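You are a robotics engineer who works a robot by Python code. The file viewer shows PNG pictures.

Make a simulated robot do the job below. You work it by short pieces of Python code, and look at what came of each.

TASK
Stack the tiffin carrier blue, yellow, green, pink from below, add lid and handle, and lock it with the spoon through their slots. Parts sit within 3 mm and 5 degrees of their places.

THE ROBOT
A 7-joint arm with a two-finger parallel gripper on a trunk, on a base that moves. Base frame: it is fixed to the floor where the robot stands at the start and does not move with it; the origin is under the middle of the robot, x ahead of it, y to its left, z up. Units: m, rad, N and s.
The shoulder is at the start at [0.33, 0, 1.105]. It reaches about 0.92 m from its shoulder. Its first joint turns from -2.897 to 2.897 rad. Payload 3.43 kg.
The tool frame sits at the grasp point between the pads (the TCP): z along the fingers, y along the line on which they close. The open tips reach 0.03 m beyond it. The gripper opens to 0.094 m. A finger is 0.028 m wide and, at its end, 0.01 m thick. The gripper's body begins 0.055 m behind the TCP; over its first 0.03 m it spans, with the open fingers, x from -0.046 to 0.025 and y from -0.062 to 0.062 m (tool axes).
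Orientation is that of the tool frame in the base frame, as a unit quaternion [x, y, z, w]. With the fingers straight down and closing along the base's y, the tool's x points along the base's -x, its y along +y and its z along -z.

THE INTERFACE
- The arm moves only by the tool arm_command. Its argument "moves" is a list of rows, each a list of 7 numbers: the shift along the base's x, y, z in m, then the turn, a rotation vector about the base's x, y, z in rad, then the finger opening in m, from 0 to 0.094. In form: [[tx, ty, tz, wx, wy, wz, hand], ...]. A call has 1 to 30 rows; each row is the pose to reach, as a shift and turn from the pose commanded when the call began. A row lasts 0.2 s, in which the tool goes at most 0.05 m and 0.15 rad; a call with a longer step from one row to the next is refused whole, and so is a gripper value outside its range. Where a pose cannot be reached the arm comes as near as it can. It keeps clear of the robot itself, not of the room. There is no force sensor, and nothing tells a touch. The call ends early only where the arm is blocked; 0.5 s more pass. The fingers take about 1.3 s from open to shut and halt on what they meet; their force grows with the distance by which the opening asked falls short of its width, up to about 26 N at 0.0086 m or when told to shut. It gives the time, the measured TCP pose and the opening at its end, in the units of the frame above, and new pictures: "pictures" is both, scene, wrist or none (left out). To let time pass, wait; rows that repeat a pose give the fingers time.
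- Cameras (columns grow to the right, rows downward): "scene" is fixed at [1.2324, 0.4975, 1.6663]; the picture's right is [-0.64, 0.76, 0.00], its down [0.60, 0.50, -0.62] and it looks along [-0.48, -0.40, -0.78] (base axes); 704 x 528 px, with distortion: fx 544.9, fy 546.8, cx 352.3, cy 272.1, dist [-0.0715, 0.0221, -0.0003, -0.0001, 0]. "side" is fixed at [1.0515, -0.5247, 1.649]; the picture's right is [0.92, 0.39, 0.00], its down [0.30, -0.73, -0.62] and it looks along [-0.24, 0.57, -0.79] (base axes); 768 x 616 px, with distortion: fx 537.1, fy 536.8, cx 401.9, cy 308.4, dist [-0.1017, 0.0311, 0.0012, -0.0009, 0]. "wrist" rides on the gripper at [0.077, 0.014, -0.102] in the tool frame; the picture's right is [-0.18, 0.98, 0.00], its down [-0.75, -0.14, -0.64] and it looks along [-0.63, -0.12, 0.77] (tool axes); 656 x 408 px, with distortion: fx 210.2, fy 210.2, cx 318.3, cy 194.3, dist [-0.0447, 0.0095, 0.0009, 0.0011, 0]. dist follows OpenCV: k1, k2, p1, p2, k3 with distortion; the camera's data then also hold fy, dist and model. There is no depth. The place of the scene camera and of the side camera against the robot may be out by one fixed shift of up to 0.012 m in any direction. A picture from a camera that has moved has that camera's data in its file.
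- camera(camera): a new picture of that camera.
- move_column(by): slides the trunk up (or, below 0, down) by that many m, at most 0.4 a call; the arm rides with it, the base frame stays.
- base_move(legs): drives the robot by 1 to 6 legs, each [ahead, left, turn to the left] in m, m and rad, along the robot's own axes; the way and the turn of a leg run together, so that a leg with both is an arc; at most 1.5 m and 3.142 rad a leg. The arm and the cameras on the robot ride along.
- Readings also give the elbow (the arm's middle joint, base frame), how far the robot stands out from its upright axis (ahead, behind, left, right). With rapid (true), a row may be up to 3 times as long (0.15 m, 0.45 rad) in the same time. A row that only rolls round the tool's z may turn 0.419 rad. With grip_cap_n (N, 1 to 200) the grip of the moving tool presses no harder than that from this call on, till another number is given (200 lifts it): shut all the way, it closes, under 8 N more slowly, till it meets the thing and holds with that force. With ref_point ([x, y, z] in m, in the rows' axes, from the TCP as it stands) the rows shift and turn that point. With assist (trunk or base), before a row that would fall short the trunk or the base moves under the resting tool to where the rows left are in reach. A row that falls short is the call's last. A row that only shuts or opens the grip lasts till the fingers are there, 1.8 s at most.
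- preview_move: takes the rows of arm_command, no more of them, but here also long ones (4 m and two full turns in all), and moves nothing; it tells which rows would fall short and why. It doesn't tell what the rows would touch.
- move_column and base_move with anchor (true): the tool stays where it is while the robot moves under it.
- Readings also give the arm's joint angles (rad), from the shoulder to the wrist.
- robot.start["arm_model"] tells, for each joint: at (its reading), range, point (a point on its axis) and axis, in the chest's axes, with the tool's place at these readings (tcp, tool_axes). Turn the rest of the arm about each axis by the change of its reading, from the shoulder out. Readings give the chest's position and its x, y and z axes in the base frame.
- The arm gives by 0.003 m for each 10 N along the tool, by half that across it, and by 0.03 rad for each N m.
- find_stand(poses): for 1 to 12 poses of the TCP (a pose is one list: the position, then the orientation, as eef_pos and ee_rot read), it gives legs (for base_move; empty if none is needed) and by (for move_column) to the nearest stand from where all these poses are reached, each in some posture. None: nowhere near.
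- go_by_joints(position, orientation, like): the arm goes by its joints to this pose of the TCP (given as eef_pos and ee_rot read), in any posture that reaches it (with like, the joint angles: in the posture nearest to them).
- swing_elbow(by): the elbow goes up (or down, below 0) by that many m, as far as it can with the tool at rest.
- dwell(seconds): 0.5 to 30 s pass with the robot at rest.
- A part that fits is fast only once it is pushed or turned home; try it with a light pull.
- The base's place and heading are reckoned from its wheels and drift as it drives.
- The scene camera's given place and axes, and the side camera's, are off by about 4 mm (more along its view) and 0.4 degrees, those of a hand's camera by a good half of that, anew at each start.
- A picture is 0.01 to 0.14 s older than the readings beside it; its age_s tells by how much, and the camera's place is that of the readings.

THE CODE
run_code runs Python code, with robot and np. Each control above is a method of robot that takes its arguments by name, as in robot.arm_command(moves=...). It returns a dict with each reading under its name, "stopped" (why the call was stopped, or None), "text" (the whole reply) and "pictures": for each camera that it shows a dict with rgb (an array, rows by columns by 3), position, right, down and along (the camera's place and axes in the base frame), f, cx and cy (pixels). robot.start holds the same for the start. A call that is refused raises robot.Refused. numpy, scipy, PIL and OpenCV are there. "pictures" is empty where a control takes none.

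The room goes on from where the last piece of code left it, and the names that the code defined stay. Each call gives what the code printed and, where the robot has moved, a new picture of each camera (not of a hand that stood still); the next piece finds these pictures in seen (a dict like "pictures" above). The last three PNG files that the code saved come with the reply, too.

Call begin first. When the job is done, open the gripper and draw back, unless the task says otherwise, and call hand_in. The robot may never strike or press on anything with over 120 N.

Request:
begin()

```text
The code runs in /workdir/runs/start0.
clock: 0.0
eef_pos: [0.4932, 0.4311, 1.0491]
ee_rot: [0.0, 1.0, 0.0, 0.0]
width: 0.0941
joint angles: [-2.019, 1.588, 1.175, 1.646, -1.621, -1.963, 0.36]
elbow: [0.1999, 0.35, 1.1266]
trunk travel left (down, up): [-0.3, 0.31]
robot x, y, heading: [-0.0026, 0.0007, 0.002]
stands out: [0.54, 0.45, 0.54, 0.29]
chest position: [0.3306, -0.0005, 1.1048]
chest axes: [[1.0, 0.0, -0.0001], [0.0, 1.0, -0.0002], [0.0001, 0.0002, 1.0]]
at 0 s; pictures: scene, wrist, side
```

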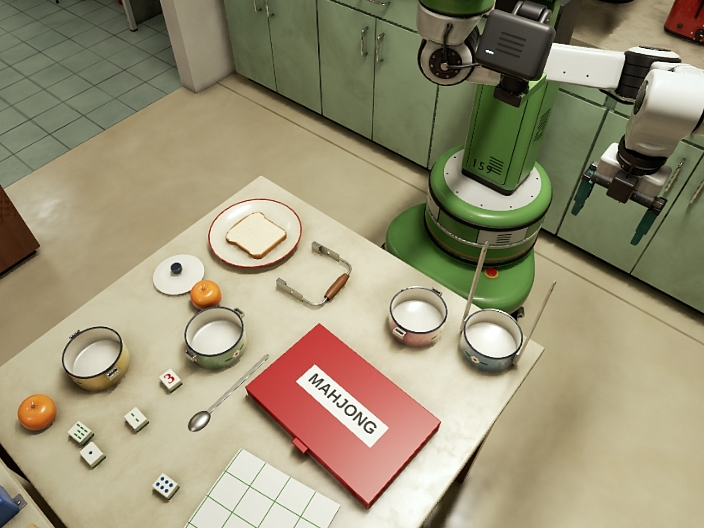

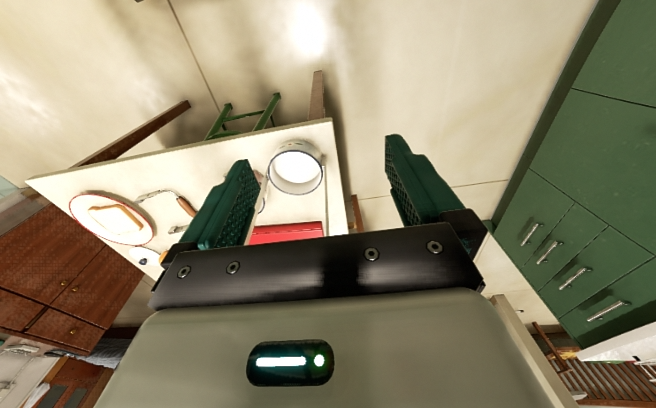

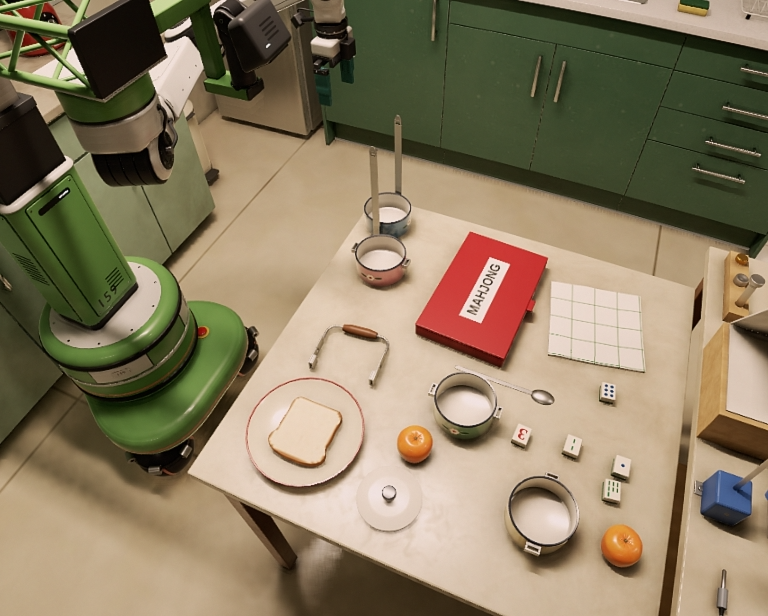

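```python
import cv2, json
from PIL import Image
s=robot.start
print(s.keys())
for k,v in s.items():
    if k!='pictures': print(k, v)
for k,p in s['pictures'].items():
    print(k,{a:b for a,b in p.items() if a!='rgb'})
def crop(p,x0,y0,x1,y1,sc,name):
    im=p['rgb'] if isinstance(p,dict) else p
    c=cv2.resize(np.ascontiguousarray(im[y0:y1,x0:x1]),None,fx=sc,fy=sc,interpolation=cv2.INTER_CUBIC)
    Image.fromarray(c).save(name)
P=s['pictures']
crop(P['scene'],370,230,570,390,5,'a.png')
crop(P['side'],320,100,440,300,6,'b.png')
crop(P['side'],290,310,610,570,4,'c.png')
```

```text
dict_keys(['stopped', 'text', 'clock', 'eef_pos', 'ee_rot', 'width', 'joint angles', 'elbow', 'trunk travel left (down, up)', 'robot x, y, heading', 'stands out', 'chest position', 'chest axes', 'pictures', 'arm_model'])
stopped None
text clock: 0.0
eef_pos: [0.4932, 0.4311, 1.0491]
ee_rot: [0.0, 1.0, 0.0, 0.0]
width: 0.0941
joint angles: [-2.019, 1.588, 1.175, 1.646, -1.621, -1.963, 0.36]
elbow: [0.1999, 0.35, 1.1266]
trunk travel left (down, up): [-0.3, 0.31]
robot x, y, heading: [-0.0026, 0.0007, 0.002]
stands out: [0.54, 0.45, 0.54, 0.29]
chest position: [0.3306, -0.0005, 1.1048]
chest axes: [[1.0, 0.0, -0.0001], [0.0, 1.0, -0.0002], [0.0001, 0.0002, 1.0]]
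clock 0.0
eef_pos [0.4932, 0.4311, 1.0491]
ee_rot [0.0, 1.0, 0.0, 0.0]
width 0.0941
joint angles [-2.019, 1.588, 1.175, 1.646, -1.621, -1.963, 0.36]
elbow [0.1999, 0.35, 1.1266]
trunk travel left (down, up) [-0.3, 0.31]
robot x, y, heading [-0.0026, 0.0007, 0.002]
stands out [0.54, 0.45, 0.54, 0.29]
chest position [0.3306, -0.0005, 1.1048]
chest axes [[1.0, 0.0, -0.0001], [0.0, 1.0, -0.0002], [0.0001, 0.0002, 1.0]]
arm_model {'at': [-2.01935, 1.58877, 1.17513, 1.64585, -1.62141, -1.96332, 0.35971], 'range': [[-2.86234, 2.86234], [-1.15192, 2.16421], [-2.56563, 2.56563], [0.03491, 2.56563], [-2.86234, 2.86234], [-2.00713, 2.00713], [-3.00197, 3.00197]], 'point': [[-0.0001, -0.0002, 0.1002], [-0.0001, -0.0002, 0.0002], [-0.0484, 0.1001, 0.0023], [-0.1296, 0.3488, 0.0214], [-0.0525, 0.4179, 0.0635], [0.1637, 0.4302, 0.1492], [0.1637, 0.4302, 0.0792]], 'axis': [[0.0001, 0.0002, -1.0], [0.9011, 0.4336, 0.0001], [-0.4336, 0.9009, 0.018], [0.3402, 0.1822, -0.9225], [0.8646, 0.3252, 0.3831], [0.3521, -0.936, -0.0001], [0.0005, 0.0003, -1.0]], 'slides': [False, False, False, False, False, False, False], 'tcp': [0.1638, 0.4302, -0.0558], 'tool_axes': [[-1.0, -0.0001, -0.0005], [-0.0001, 1.0, 0.0003], [0.0005, 0.0003, -1.0]]}
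scene {'position': array([1.2324, 0.4975, 1.6663]), 'right': array([-0.6446,  0.7645,  0.    ]), 'down': array([ 0.5983,  0.5045, -0.6226]), 'along': array([-0.476 , -0.4013, -0.7825]), 'f': 544.9, 'cx': 352.3, 'cy': 272.1, 'fy': 546.8, 'dist': array([-0.0715,  0.0221, -0.0003, -0.0001,  0.    ]), 'model': 'radial', 'age_s': 0.097}
wrist {'position': array([0.4187, 0.4433, 1.1511]), 'right': array([ 0.1843,  0.9828, -0.001 ]), 'down': array([ 0.7543, -0.1408,  0.6412]), 'along': array([ 0.6301, -0.119 , -0.7674]), 'f': 210.2, 'cx': 318.3, 'cy': 194.3, 'fy': 210.2, 'dist': array([-0.0447,  0.0095,  0.0009,  0.0011,  0.    ]), 'model': 'radial', 'age_s': 0.026}
side {'position': array([ 1.0515, -0.5247,  1.649 ]), 'right': array([0.9227, 0.3856, 0.    ]), 'down': array([ 0.303 , -0.7251, -0.6184]), 'along': array([-0.2385,  0.5706, -0.7858]), 'f': 537.1, 'cx': 401.9, 'cy': 308.4, 'fy': 536.8, 'dist': array([-0.1017,  0.0311,  0.0012, -0.0009,  0.    ]), 'model': 'radial', 'age_s': 0.099}
at 0 s; pictures: a.png, b.png, c.png
```

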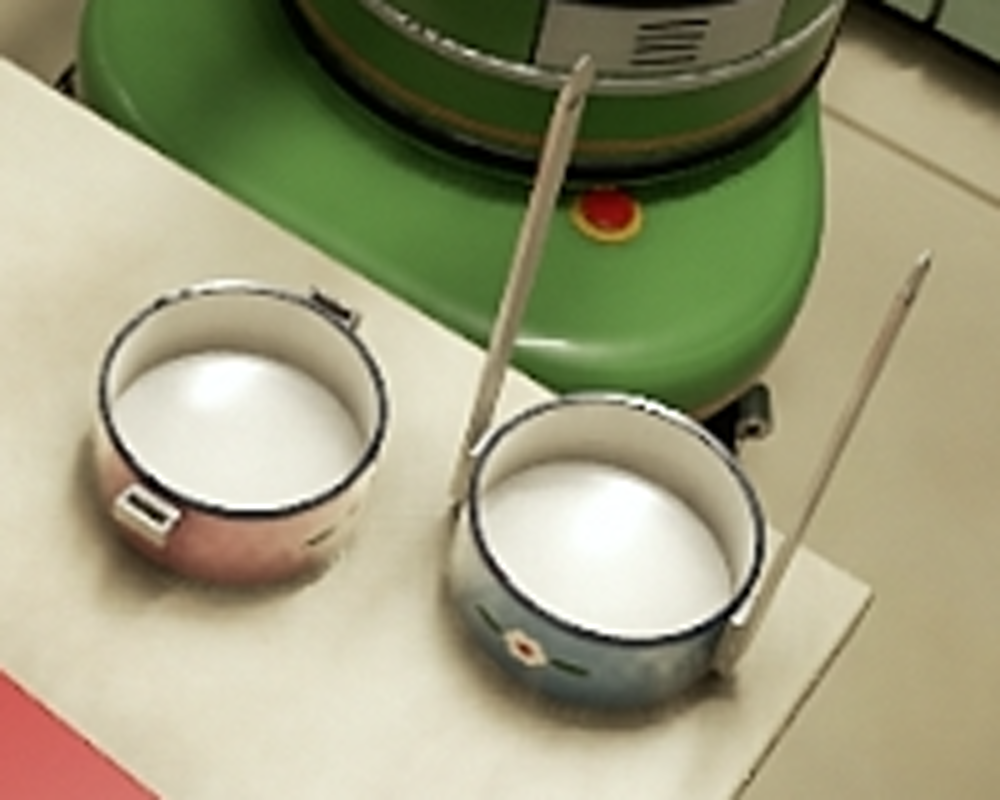

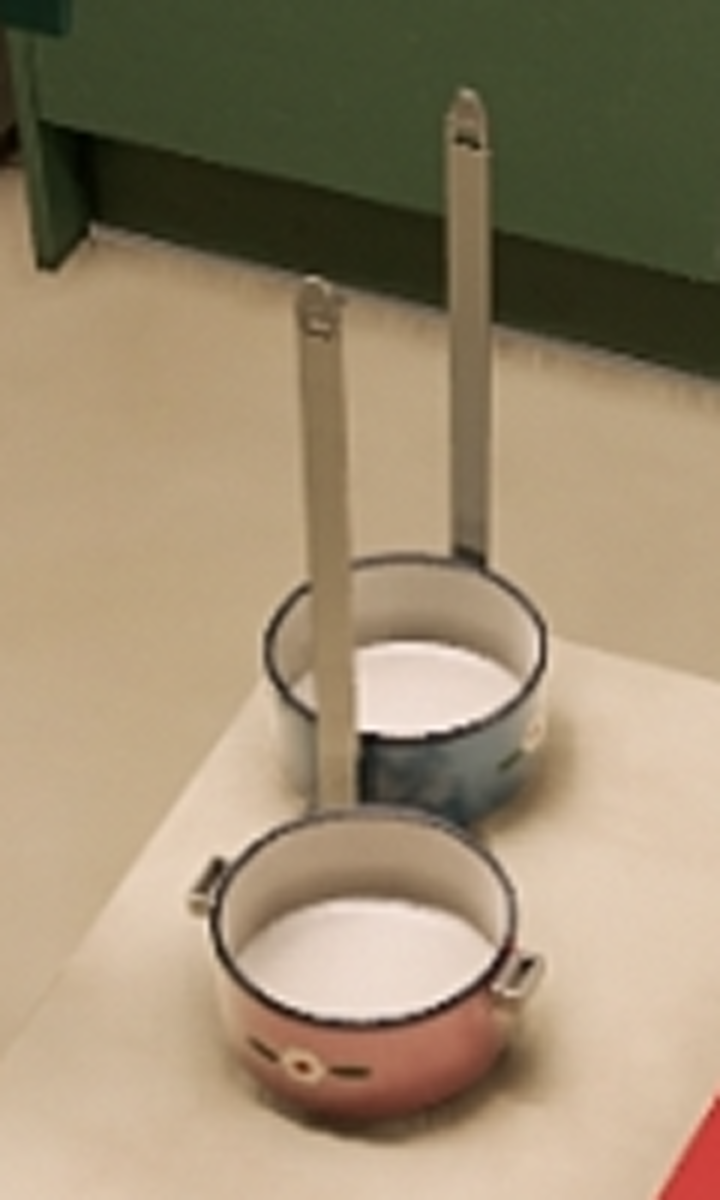

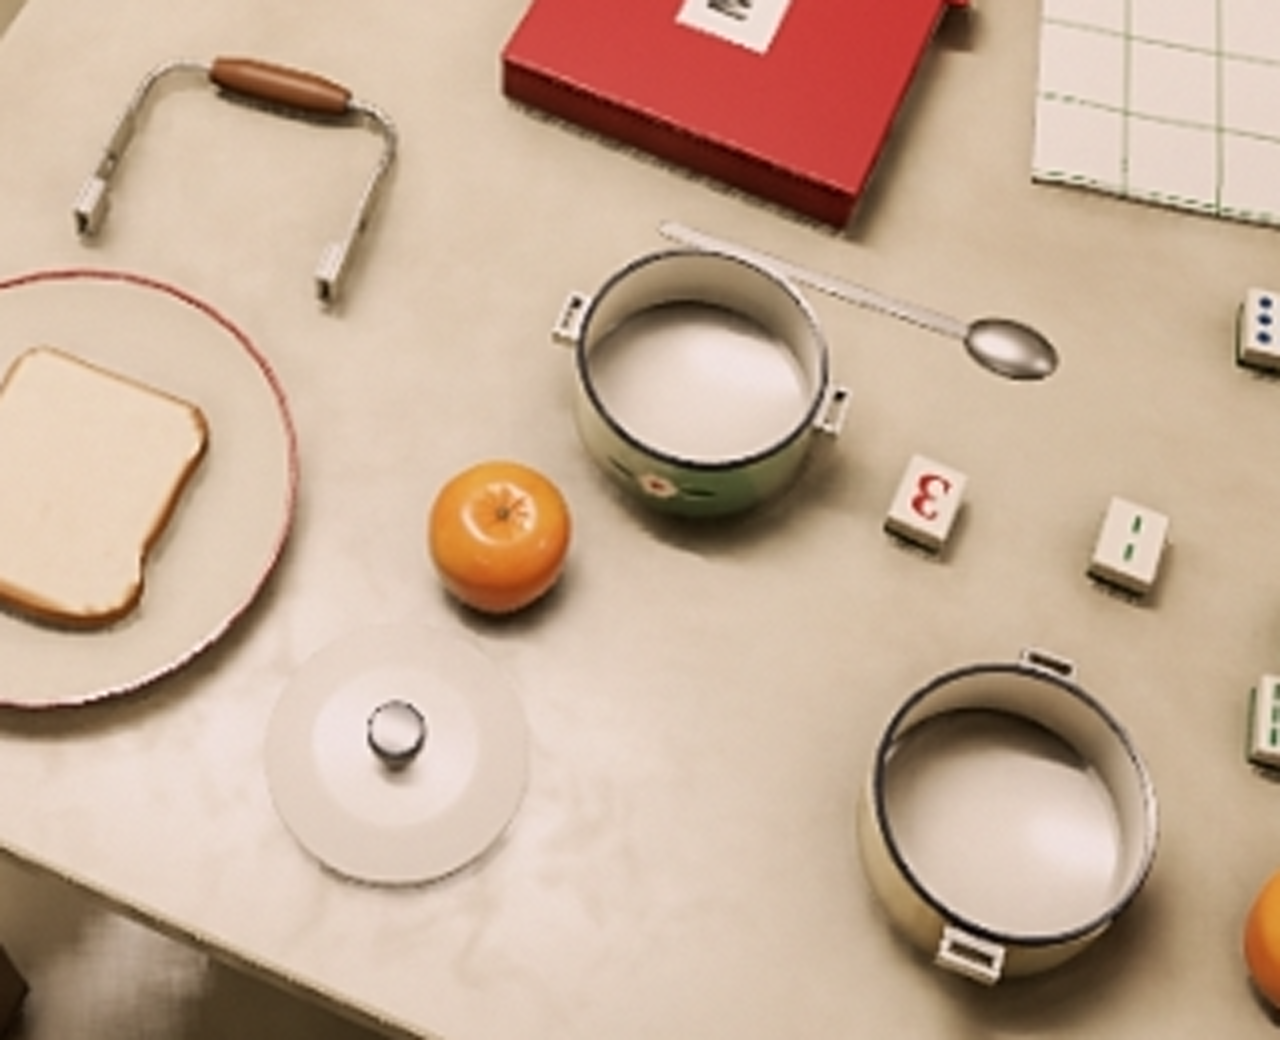

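```python
from scipy.spatial.transform import Rotation as Rot
from scipy.optimize import least_squares
np.set_printoptions(precision=4,suppress=True,linewidth=160)
def camR(p):
    R=np.array([p['right'],p['down'],p['along']],float)
    U,_,Vt=np.linalg.svd(R); return U@Vt
def camK(p): return np.array([[p['f'],0,p['cx']],[0,p.get('fy',p['f']),p['cy']],[0,0,1.]])
def proj(p,X):
    X=np.atleast_2d(np.array(X,float))
    c=(X-p['position'])@camR(p).T
    x=c[:,0]/c[:,2]; y=c[:,1]/c[:,2]; k1,k2,p1,p2,k3=p['dist']
    r2=x*x+y*y; f=1+k1*r2+k2*r2*r2+k3*r2**3
    xd=x*f+2*p1*x*y+p2*(r2+2*x*x); yd=y*f+p1*(r2+2*y*y)+2*p2*x*y
    return np.stack([p['f']*xd+p['cx'],p['fy']*yd+p['cy']],1)
def ray(p,uv):
    uv=np.atleast_2d(np.array(uv,float))
    xd=(uv[:,0]-p['cx'])/p['f']; yd=(uv[:,1]-p['cy'])/p['fy']; k1,k2,p1,p2,k3=p['dist']
    x=xd.copy();y=yd.copy()
    for i in range(60):
        r2=x*x+y*y; f=1+k1*r2+k2*r2*r2+k3*r2**3
        x=(xd-2*p1*x*y-p2*(r2+2*x*x))/f; y=(yd-p1*(r2+2*y*y)-2*p2*x*y)/f
    d=np.stack([x,y,np.ones_like(x)],1)@camR(p)
    return d/np.linalg.norm(d,axis=1,keepdims=True)
def onz(p,uv,z):
    d=ray(p,uv); t=(z-p['position'][2])/d[:,2]
    return np.squeeze(p['position']+d*t[:,None])
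def tri(obs):
    A=np.zeros((3,3));b=np.zeros(3)
    for p,uv in obs:
        d=ray(p,uv)[0]; M=np.eye(3)-np.outer(d,d); A+=M;b+=M@p['position']
    X=np.linalg.solve(A,b)
    return X,[np.round(proj(p,X)[0]-uv,1) for p,uv in obs]
sc,sd,wr=P['scene'],P['side'],P['wrist']
def f5(u,v,x0,y0,s): return ((u+.5)/s-.5+x0,(v+.5)/s-.5+y0)
print('railA tip',tri([(sc,f5(585,57,370,230,5)),(sd,f5(318,277,320,100,6))]))
print('railB tip',tri([(sc,f5(928,254,370,230,5)),(sd,f5(467,90,320,100,6))]))
print('blue rim',tri([(sc,f5(617,519,370,230,5)),(sd,f5(407,648,320,100,6))]))
print('pink rim',tri([(sc,f5(243,400,370,230,5)),(sd,f5(364,915,320,100,6))]))
print('table corner',tri([(sc,(261,176)),(sd,(189,474))]))
print('green rim',tri([(sc,(214,331)),(sd,f5(702,358,290,310,4))]))
print('yellow rim',tri([(sc,(93,351)),(sd,f5(1016,803,290,310,4))]))
print('knob',tri([(sc,(176,267)),(sd,f5(396,730,290,310,4))]))
print('grip',tri([(sc,(337,286)),(sd,f5(280,86,290,310,4))]))
print('spoon bowl',tri([(sc,(199,421)),(sd,f5(1011,348,290,310,4))]))
print('spoon tip',tri([(sc,(268,355)),(sd,f5(660,228,290,310,4))]))
print('tile3',tri([(sc,(170,378)),(sd,f5(928,499,290,310,4))]))
crop(sc,140,230,370,440,5,'a.png')
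crop(wr,230,110,360,240,7,'b.png')
```

```text
railA tip (array([0.6498, 0.2886, 1.0189]), [array([ 0.6, -0.8]), array([0.5, 0.6])])
railB tip (array([0.6514, 0.411 , 1.0197]), [array([ 0.6, -0.8]), array([0.5, 0.6])])
blue rim (array([0.6502, 0.3506, 0.8073]), [array([ 0.6, -0.7]), array([0.5, 0.5])])
pink rim (array([0.6947, 0.2118, 0.8062]), [array([ 0.9, -1. ]), array([0.9, 0.8])])
table corner (array([ 0.5777, -0.3541,  0.742 ]), [array([ 1. , -1.1]), array([1.7, 1.4])])
green rim (array([ 0.979 , -0.0549,  0.7995]), [array([ 0.8, -0.6]), array([0.9, 0.6])])
yellow rim (array([ 1.1567, -0.1952,  0.7981]), [array([-0.,  0.]), array([-0., -0.])])
knob (array([ 0.9177, -0.2542,  0.7751]), [array([ 1.2, -0.9]), array([1.6, 1.1])])
grip (array([0.7274, 0.0321, 0.7602]), [array([ 0.8, -0.8]), array([0.9, 0.7])])
spoon bowl (array([1.1085, 0.0355, 0.7476]), [array([ 0.3, -0.2]), array([0.3, 0.2])])
spoon tip (array([0.9323, 0.0339, 0.7485]), [array([ 0.8, -0.7]), array([0.8, 0.6])])
tile3 (array([ 1.0911, -0.0631,  0.7625]), [array([ 0.2, -0.1]), array([0.2, 0.1])])
at 0 s; pictures: a.png, b.png
```

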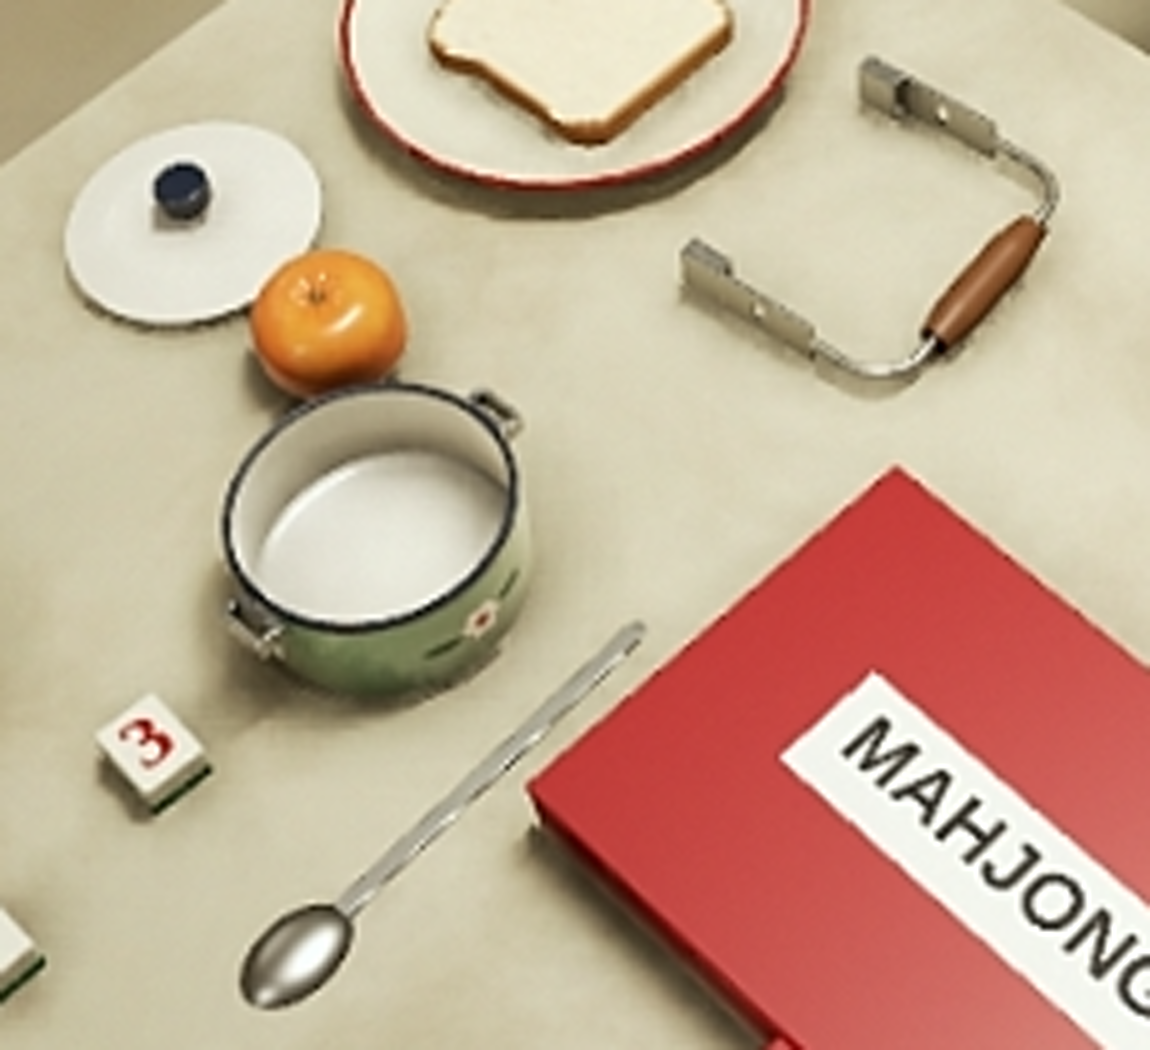

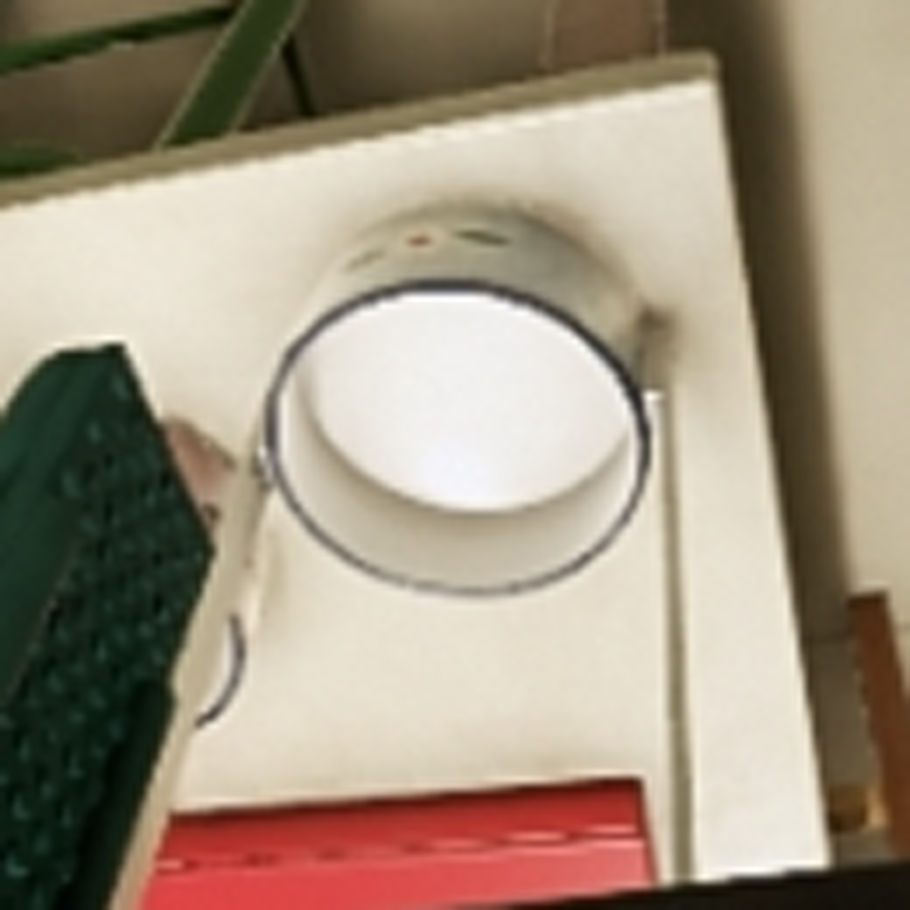

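```python
import time
print('green frame feet',onz(wr,[(228,104),(278,93)],0),'table leg',onz(wr,(318,72),0))
print('base front',onz(sc,[(400,250),(440,275),(500,310),(535,270)],0.2), onz(sd,[(245,330),(225,385),(190,430),(130,452)],0.2))
print('table corners',onz(sc,[(261,176),(544,348)],0.745),onz(sd,[(189,474),(693,288)],0.745))
print('leg',onz(sd,(290,568),0))
def Rdown(yaw):  # yaw: direction of the tool's x in the base's xy plane
    x=np.array([np.cos(yaw),np.sin(yaw),0]); z=np.array([0,0,-1.]); return np.stack([x,np.cross(z,x),z],1)
def q(R): return Rot.from_matrix(R).as_quat().tolist()
poses=[[1.10,-0.195,0.80]+q(Rdown(np.pi/2)),[1.11,0.035,0.77]+q(Rdown(np.pi)),[0.60,0.35,1.08]+q(Rdown(np.pi/2)),[0.60,0.35,0.86]+q(Rdown(np.pi/2))]
print(robot.find_stand(poses=poses)['text'])
crop(sc,400,0,704,330,3,'a.png')
crop(sd,0,0,400,480,2.5,'b.png')
```

```text
green frame feet [[ 0.6597 -0.0924  0.    ]
 [ 0.6592  0.1861  0.    ]] table leg [0.6031 0.4056 0.    ]
base front [[ 0.1547 -0.1893  0.2   ]
 [ 0.1563 -0.0163  0.2   ]
 [ 0.1495  0.2175  0.2   ]
 [-0.076   0.2252  0.2   ]] [[ 0.1618  0.2397  0.2   ]
 [ 0.2199  0.0342  0.2   ]
 [ 0.2095 -0.1372  0.2   ]
 [ 0.0872 -0.2673  0.2   ]]
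table corners [[ 0.5845 -0.3502  0.745 ]
 [ 0.5745  0.4352  0.745 ]] [[ 0.575  -0.3538  0.745 ]
 [ 1.3665  0.4428  0.745 ]]
leg [ 0.621  -0.3304  0.    ]
legs: [[0.225, -0.075, 0.0]]
by: 0.0
at 0 s; pictures: scene, wrist, side, a.png, b.png
```

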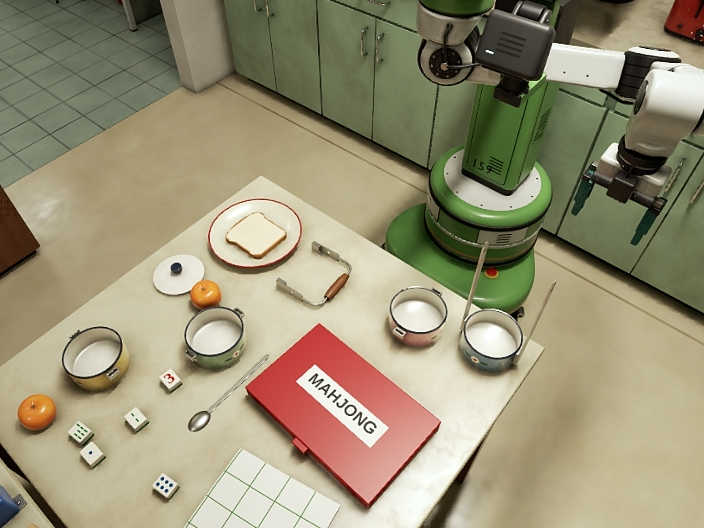

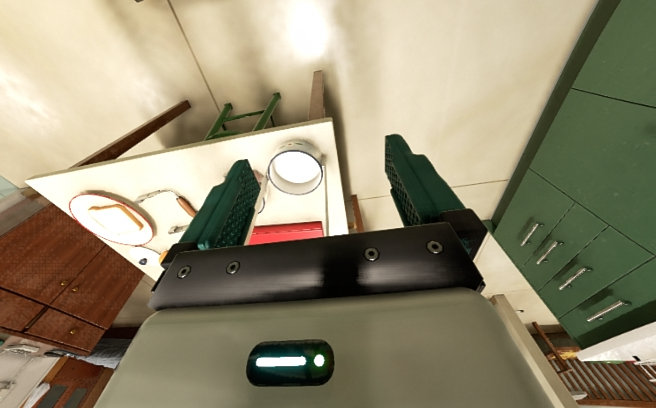

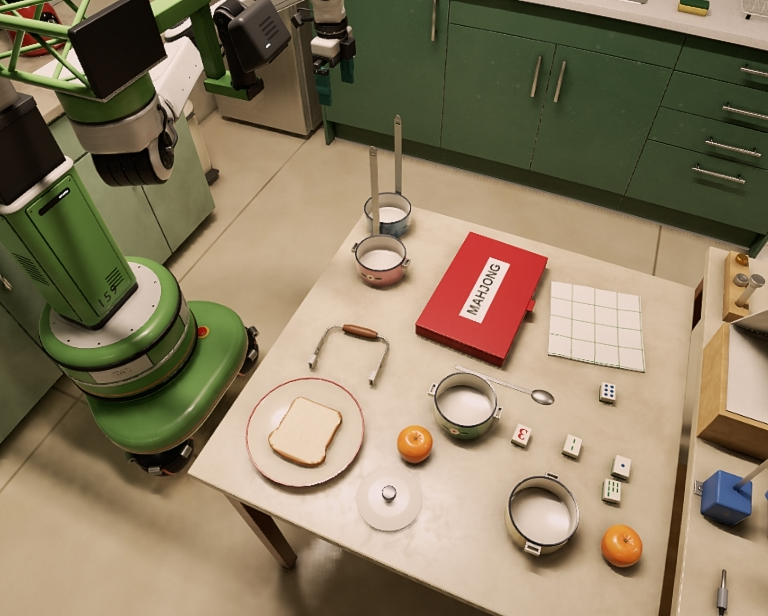

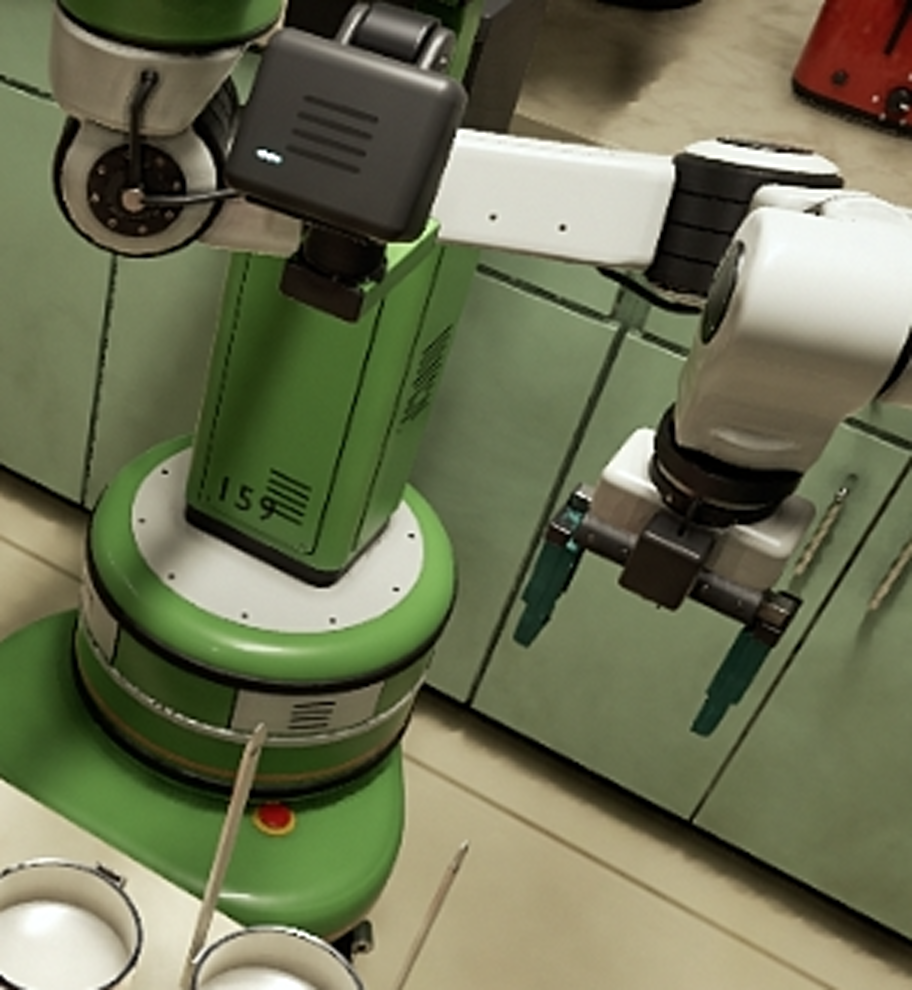

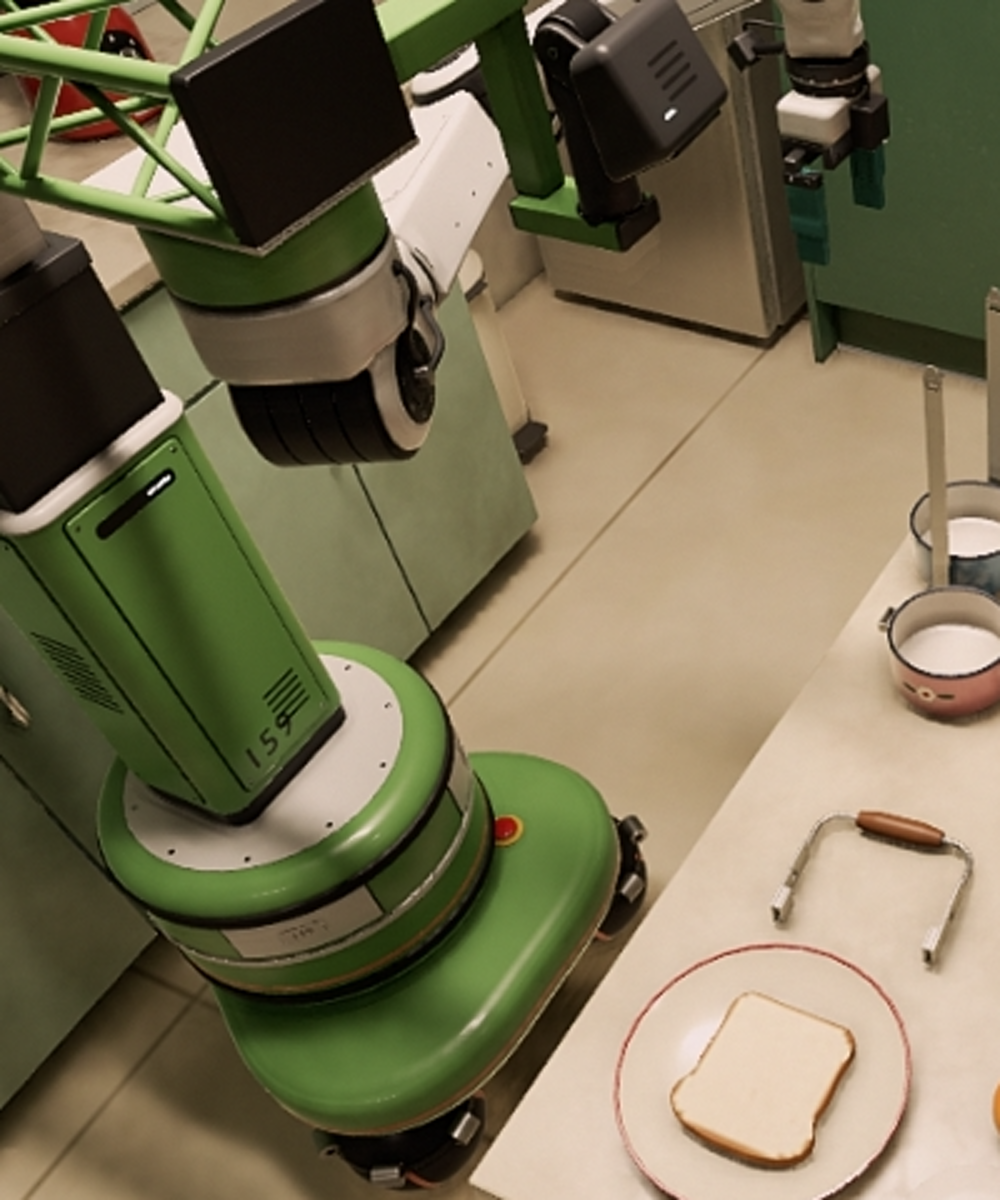

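```python
AM=robot.start['arm_model']
def fk(j,chest=np.zeros(3),C=np.eye(3)):
    R=np.eye(3);t=np.zeros(3);pts=[]
    for i in range(7):
        p=np.array(AM['point'][i]);a=np.array(AM['axis'][i]);a=a/np.linalg.norm(a)
        pts.append(R@p+t)
        Ri=Rot.from_rotvec(a*(j[i]-AM['at'][i])).as_matrix()
        t=t+R@(p-Ri@p);R=R@Ri
    pts.append(R@np.array(AM['tcp'])+t)
    Rt=R@np.array(AM['tool_axes']).T
    return np.array(pts)@C.T+chest, C@Rt
print(fk(AM['at'],np.array(s['chest position'])))
print('head',tri([(sc,f5(350,135,400,0,3)),(sd,f5(650,90,0,0,2.5))]))
print('bracket low',tri([(sc,f5(358,320,400,0,3)),(sd,f5(658,222,0,0,2.5))]))
print('bracket low2',tri([(sc,f5(283,290,400,0,3)),(sd,f5(625,250,0,0,2.5))]))
crop(sd,270,0,380,120,8,'a.png')
crop(sc,560,90,704,260,6,'b.png')
print(proj(sd,wr['position']),proj(sd,s['eef_pos']),proj(sc,wr['position']),proj(sc,s['eef_pos']))
```

```text
(array([[ 0.3305, -0.0007,  1.205 ],
       [ 0.3305, -0.0007,  1.105 ],
       [ 0.2822,  0.0996,  1.1071],
       [ 0.201 ,  0.3483,  1.1262],
       [ 0.2781,  0.4174,  1.1683],
       [ 0.4943,  0.4297,  1.254 ],
       [ 0.4943,  0.4297,  1.184 ],
       [ 0.4944,  0.4297,  1.049 ]]), array([[-1.    , -0.0001,  0.0005],
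       [-0.0001,  1.    ,  0.0003],
       [-0.0005,  0.0003, -1.    ]]))
head (array([0.4981, 0.1962, 1.2559]), [array([ 0.2, -0.4]), array([0.2, 0.4])])
bracket low (array([0.4691, 0.2146, 1.1438]), [array([ 0.7, -1.3]), array([0.7, 1.1])])
bracket low2 (array([0.4719, 0.169 , 1.1454]), [array([ 1.1, -1.9]), array([1.2, 1.7])])
[[301.5575  30.1377]] [[334.7027  83.768 ]] [[668.0583 145.1757]] [[617.0177 214.9812]]
at 0 s; pictures: a.png, b.png
```

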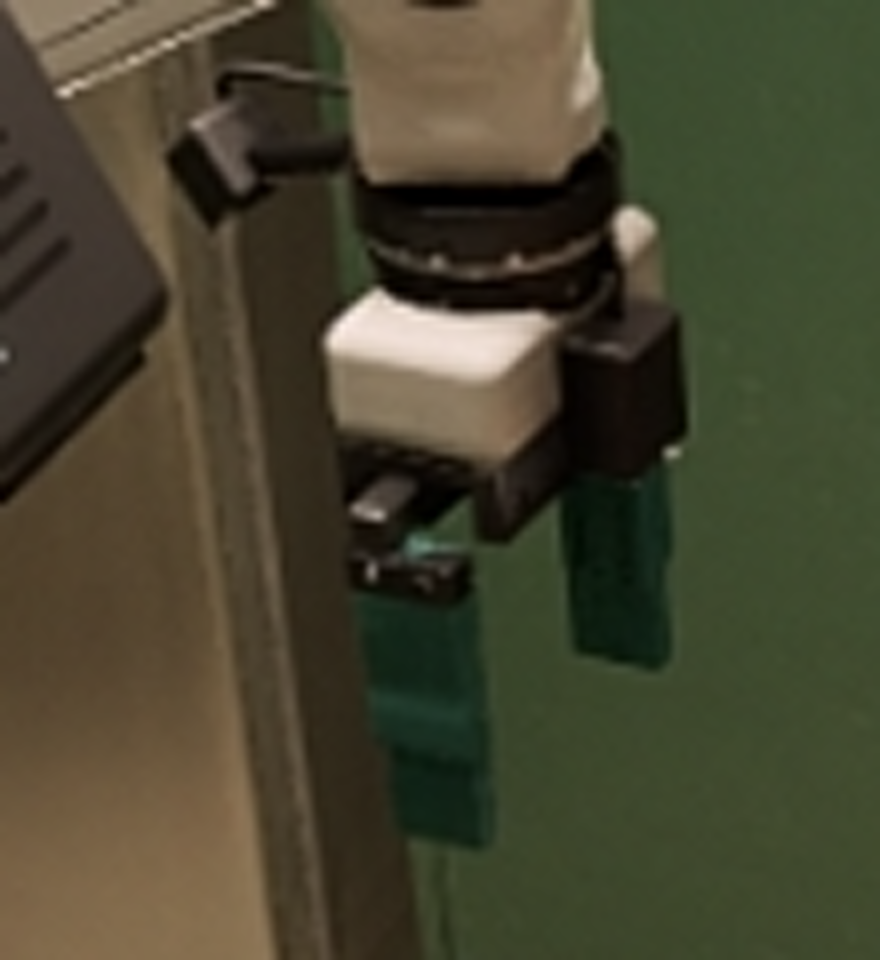

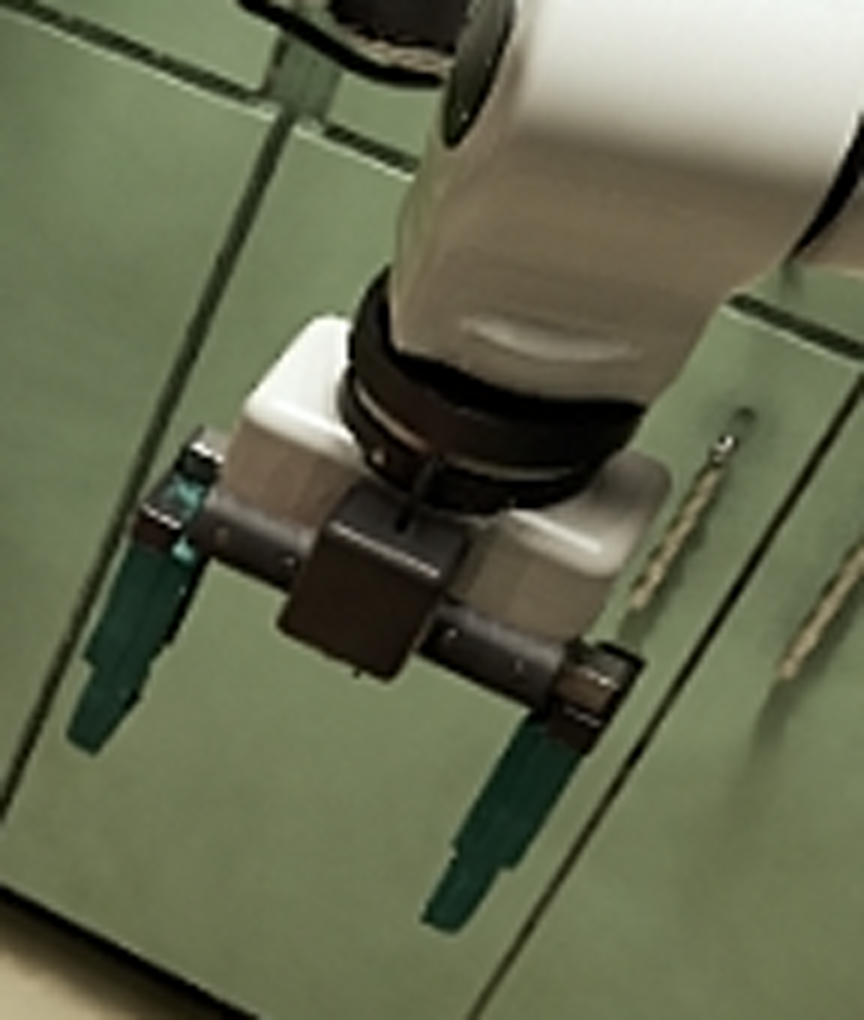

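```python
r=robot.move_column(by=0.2); print(r['text'])
r=robot.base_move(legs=[[0.24,-0.13,0]]); print(r['text'])
```

```text
clock: 3.0
eef_pos: [0.4937, 0.431, 1.2484]
ee_rot: [0.0, 1.0, 0.0, 0.0]
width: 0.0941
joint angles: [-2.023, 1.592, 1.18, 1.646, -1.623, -1.96, 0.361]
elbow: [0.2002, 0.3466, 1.328]
trunk travel left (down, up): [-0.5, 0.11]
robot x, y, heading: [-0.0026, 0.0007, 0.002]
stands out: [0.54, 0.45, 0.54, 0.29]
chest position: [0.3313, 0.0006, 1.3046]
chest axes: [[1.0, 0.0, -0.0001], [0.0, 1.0, -0.0001], [0.0001, 0.0001, 1.0]]
clock: 5.4
eef_pos: [0.726, 0.3013, 1.247]
ee_rot: [-0.001, 1.0, 0.0, 0.0]
width: 0.0941
joint angles: [-2.021, 1.592, 1.178, 1.646, -1.625, -1.96, 0.361]
elbow: [0.4339, 0.2146, 1.3252]
trunk travel left (down, up): [-0.5, 0.11]
robot x, y, heading: [0.2322, -0.1254, 0.004]
stands out: [0.539, 0.45, 0.54, 0.325]
chest position: [0.563, -0.1296, 1.3044]
chest axes: [[1.0, 0.0011, 0.0001], [-0.0011, 1.0, -0.0002], [-0.0001, 0.0002, 1.0]]
at 5 s; pictures: scene, wrist, side
```

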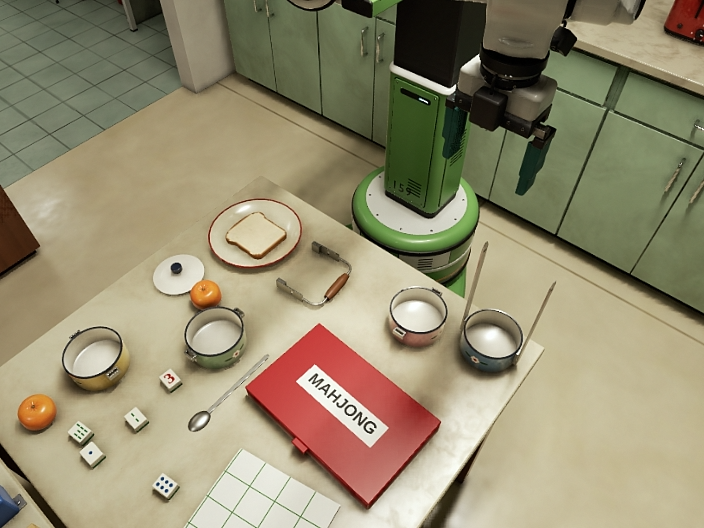

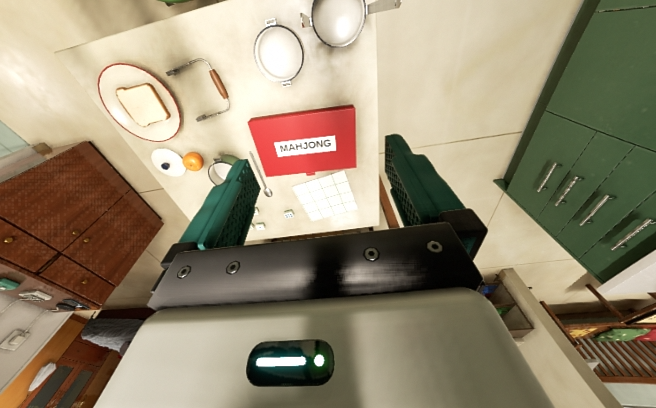

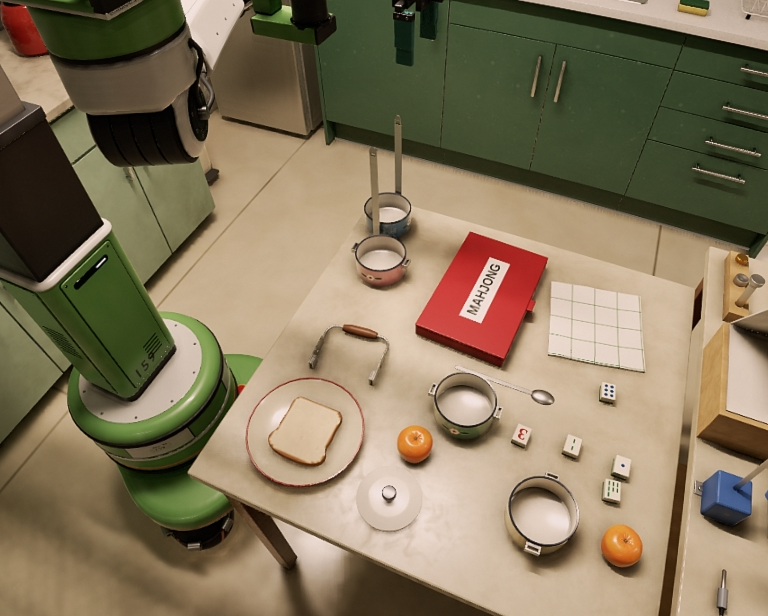

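```python
LOG=[]; VIEWS=[]
def pose(r): return np.array(r['eef_pos'],float), Rot.from_quat(r['ee_rot']).as_matrix()
CMD={'p':pose(r)[0],'R':pose(r)[1],'w':0.094}
LAST={'r':r}
def mkrows(path,w,v=0.03,wv=0.12,p0=None,R0=None):
    # path: list of (p,R); returns absolute poses, eased in each leg
    p0=CMD['p'] if p0 is None else p0; R0=CMD['R'] if R0 is None else R0
    out=[]
    for p1,R1 in path:
        p1=np.array(p1,float); R1=R0 if R1 is None else R1
        rv=Rot.from_matrix(R1@R0.T).as_rotvec()
        n=int(max(1,np.ceil(max(np.linalg.norm(p1-p0)/v,np.linalg.norm(rv)/wv))))
        if n>=3:
            wts=np.array([0.4]+[0.8]+[1.]*(n-2)+[0.8]+[0.4]); ss=np.cumsum(wts)/wts.sum()
        else: ss=np.arange(1,n+1)/n
        for t in ss: out.append((p0+(p1-p0)*t,Rot.from_rotvec(rv*t).as_matrix()@R0))
        p0,R0=p1,R1
    return out
def rel(ab,w):
    return [list(map(float,np.r_[p-CMD['p'],Rot.from_matrix(R@CMD['R'].T).as_rotvec(),w])) for p,R in ab]
def report(r):
    p,R=pose(r)
    print('t',r['clock'],'tcp',p,'err mm',np.round((p-CMD['p'])*1e3,1),'rot err deg',np.round(np.degrees(Rot.from_matrix(R@CMD['R'].T).as_rotvec()),2),'w',r['width'],'elbow',r['elbow'],'chest z',r['chest position'][2],'J',r['joint angles'],('STOP '+str(r['stopped'])) if r['stopped'] else '')
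def run(path,w=None,v=0.03,wv=0.12,hold=0,quiet=False,**kw):
    w=CMD['w'] if w is None else w
    ab=mkrows(path,w,v,wv); ab+= [ab[-1]]*hold
    while ab:
        ch,ab=ab[:30],ab[30:]
        r=robot.arm_command(moves=rel(ch,w),**kw)
        LAST['r']=r
        CMD['p'],CMD['R']=ch[-1]; CMD['w']=w
        LOG.append((CMD['p'].copy(),CMD['R'].copy(),r))
        if r['stopped'] or 'short' in r['text']:
            print(r['text']); CMD['p'],CMD['R']=pose(r); raise RuntimeError('stopped')
    if not quiet: report(r)
    return r
def go(p,R=None,**kw): return run([(p,R)],**kw)
def by(d,**kw): return run([(CMD['p']+np.array(d,float),None)],**kw)
def grip(w,**kw): return run([(CMD['p'],None)],w=w,**kw)
def prev(path,w=None):
    rows=rel([(np.array(p,float),R) for p,R in path],CMD['w'] if w is None else w)
    print(robot.preview_move(moves=rows)['text'])
def snap(cams=('wrist',),tag=''):
    v={'tag':tag,'cp':CMD['p'].copy(),'cR':CMD['R'].copy()}
    for c in cams:
        rr=robot.camera(camera=c); v[c]=rr['pictures'][c]
    r=rr if 'eef_pos' in rr else LAST['r']
    v['p'],v['R']=pose(r); v['w']=r['width']; v['J']=r['joint angles']
    VIEWS.append(v); return v
prev([([0.62,0.35,1.15],Rdown(np.pi)),([0.60,0.35,1.08],Rdown(np.pi/2)),([0.60,0.35,0.86],Rdown(np.pi/2))])
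prev([([0.70,0.35,1.15],Rdown(np.pi)),([0.70,0.35,1.08],Rdown(1.5*np.pi)),([0.70,0.35,0.86],Rdown(1.5*np.pi))])
r=go([0.66,0.35,1.12],Rdown(np.pi))
print(r['text'])
v=snap(); print(robot.camera(camera='wrist').keys())
```

```text
every row is in reach
every row is in reach
t 7.7 tcp [0.6583 0.3499 1.1213] err mm [-1.7 -0.1  1.3] rot err deg [0.   0.   0.11] w 0.0941 elbow [0.3722, 0.1927, 1.2986] chest z 1.3012 J [-2.21, 1.548, 1.482, 1.625, -1.553, -1.66, 0.586] 
clock: 7.7
eef_pos: [0.6583, 0.3499, 1.1213]
ee_rot: [-0.001, 1.0, 0.0, 0.0]
width: 0.0941
joint angles: [-2.21, 1.548, 1.482, 1.625, -1.553, -1.66, 0.586]
elbow: [0.3722, 0.1927, 1.2986]
joints allow a turn about the tool's z of: [2.269, -3.665]
trunk travel left (down, up): [-0.5, 0.11]
robot x, y, heading: [0.232, -0.1253, 0.004]
stands out: [0.54, 0.45, 0.581, 0.326]
chest position: [0.5634, -0.1288, 1.3012]
chest axes: [[1.0, 0.0011, -0.0001], [-0.0011, 1.0, -0.0002], [0.0001, 0.0002, 1.0]]
dict_keys(['stopped', 'text', 'taken', 'pictures'])
at 8 s; pictures: scene, wrist, side
```

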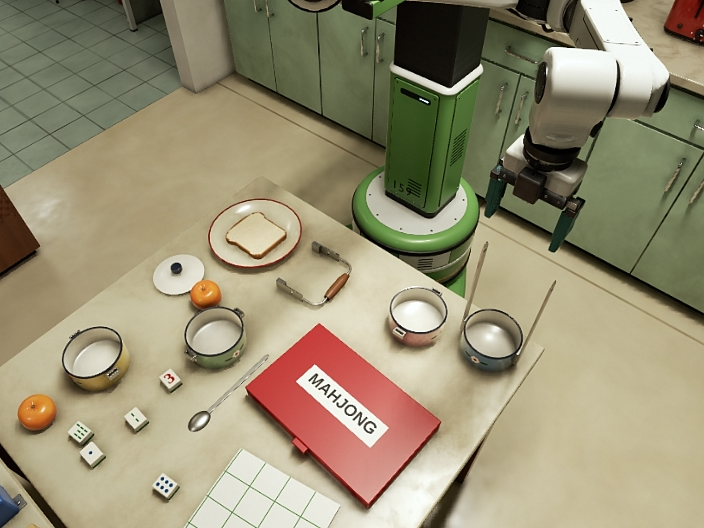

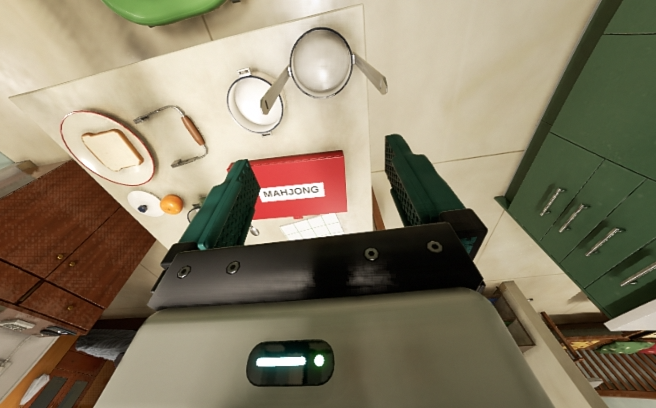

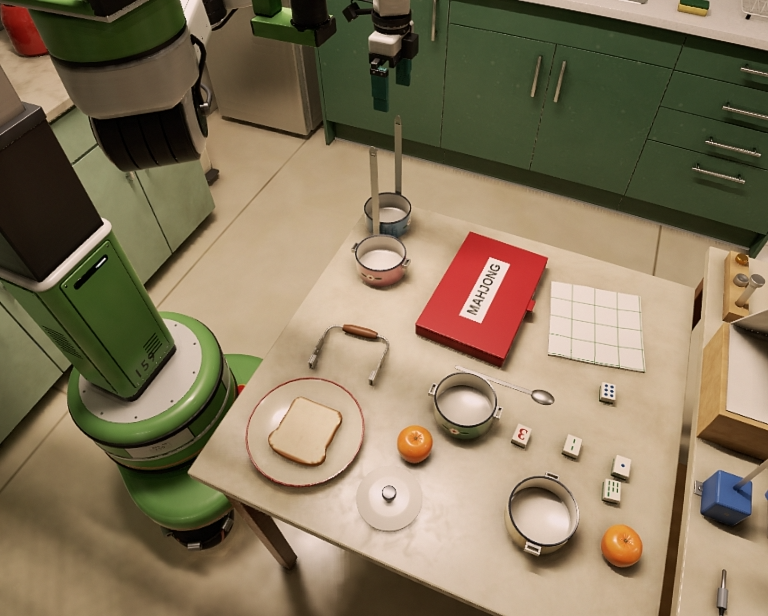

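```python
def save(v,name,cam='wrist',sc=2):
    im=v[cam]['rgb']; Image.fromarray(cv2.resize(im,None,fx=sc,fy=sc,interpolation=cv2.INTER_CUBIC)).save(name)
def mosaic(ims,cols,name):
    h=max(i.shape[0] for i in ims); w=max(i.shape[1] for i in ims); rows=-(-len(ims)//cols)
    M=np.zeros((rows*h,cols*w,3),np.uint8)
    for k,i in enumerate(ims): M[(k//cols)*h:(k//cols)*h+i.shape[0],(k%cols)*w:(k%cols)*w+i.shape[1]]=i
    Image.fromarray(M).save(name)
D=np.radians
for p,y in [([0.62,0.35,1.09],180),([0.65,0.37,1.09],135),([0.66,0.35,1.09],90),([0.65,0.31,1.09],90),([0.66,0.33,1.09],225),([0.65,0.33,1.09],270),([0.66,0.38,1.09],270)]:
    go(p,Rdown(D(y))); snap(('wrist','scene','side'),'rail')
mosaic([v['wrist']['rgb'] for v in VIEWS[:8]],2,'a.png')
for v in VIEWS:
    w_=v['wrist']; print(v['R'].T@(w_['position']-v['p']), v['cR'].T@(w_['position']-v['cp']), v['cR'].T@w_['along'], v['cR'].T@w_['right'])
```

```text
t 8.7 tcp [0.6199 0.3503 1.0936] err mm [-0.1  0.3  3.6] rot err deg [-0.   -0.11  0.11] w 0.0941 elbow [0.3434, 0.1726, 1.2848] chest z 1.2948 J [-2.302, 1.534, 1.522, 1.648, -1.539, -1.621, 0.656] 
t 11.3 tcp [0.6502 0.3688 1.0926] err mm [ 0.2 -1.2  2.6] rot err deg [-0.17  0.19  0.08] w 0.0941 elbow [0.3759, 0.1903, 1.2852] chest z 1.2952 J [-2.204, 1.539, 1.532, 1.552, -1.543, -1.613, 1.44] 
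t 13.4 tcp [0.6602 0.3502 1.0921] err mm [0.2 0.2 2.1] rot err deg [ 0.08 -0.08  0.16] w 0.0941 elbow [0.3715, 0.1898, 1.2838] chest z 1.3023 J [-2.211, 1.51, 1.525, 1.628, -1.511, -1.616, 2.155] 
t 14.2 tcp [0.6504 0.3089 1.0926] err mm [ 0.4 -1.1  2.6] rot err deg [ 0.41 -0.08  0.16] w 0.0941 elbow [0.3479, 0.1744, 1.2761] chest z 1.3023 J [-2.286, 1.496, 1.52, 1.791, -1.506, -1.632, 2.068] 
t 19.1 tcp [0.6591 0.3302 1.091 ] err mm [-0.9  0.2  1. ] rot err deg [-0.04  0.11  0.18] w 0.0941 elbow [0.3666, 0.1823, 1.2632] chest z 1.3056 J [-2.231, 1.445, 1.47, 1.702, -1.457, -1.688, -0.244] 
t 21.2 tcp [0.6494 0.3301 1.0914] err mm [-0.6  0.1  1.4] rot err deg [-0.16  0.    0.  ] w 0.0941 elbow [0.3572, 0.1774, 1.2555] chest z 1.3059 J [-2.253, 1.424, 1.449, 1.71, -1.443, -1.712, -1.009] 
t 22.0 tcp [0.659  0.3806 1.0919] err mm [-1.   0.6  1.9] rot err deg [-0.24  0.08 -0.08] w 0.0941 elbow [0.3877, 0.197, 1.2569] chest z 1.3059 J [-2.164, 1.431, 1.429, 1.504, -1.426, -1.705, -0.888] 
[ 0.0749  0.0141 -0.1033] [ 0.0766  0.0139 -0.1046] [-0.6325 -0.1169  0.7657] [-0.1832  0.9831 -0.0012]
[ 0.0753  0.0142 -0.1028] [ 0.0756  0.0143 -0.1062] [-0.6316 -0.1184  0.7661] [-0.1831  0.9831  0.0009]
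[ 0.0762  0.0161 -0.1011] [ 0.0752  0.0157 -0.1037] [-0.6338 -0.122   0.7639] [-0.1843  0.9829  0.004 ]
[ 0.0758  0.0153 -0.1022] [ 0.0759  0.0151 -0.1044] [-0.6283 -0.1167  0.7692] [-0.1845  0.9828 -0.0016]
[ 0.0766  0.0155 -0.1024] [ 0.0748  0.0155 -0.1056] [-0.6282 -0.1148  0.7696] [-0.1812  0.9834 -0.0013]
[ 0.0752  0.0128 -0.1033] [ 0.0756  0.0132 -0.1044] [-0.6308 -0.1158  0.7672] [-0.1805  0.9835  0.    ]
[ 0.0777  0.013  -0.1024] [ 0.0773  0.0136 -0.104 ] [-0.6307 -0.1172  0.7671] [-0.1826  0.9832  0.0001]
[ 0.0777  0.0137 -0.1025] [ 0.0766  0.0147 -0.1047] [-0.627  -0.1186  0.77  ] [-0.1852  0.9827  0.0006]
at 22 s; pictures: scene, wrist, side, a.png
```

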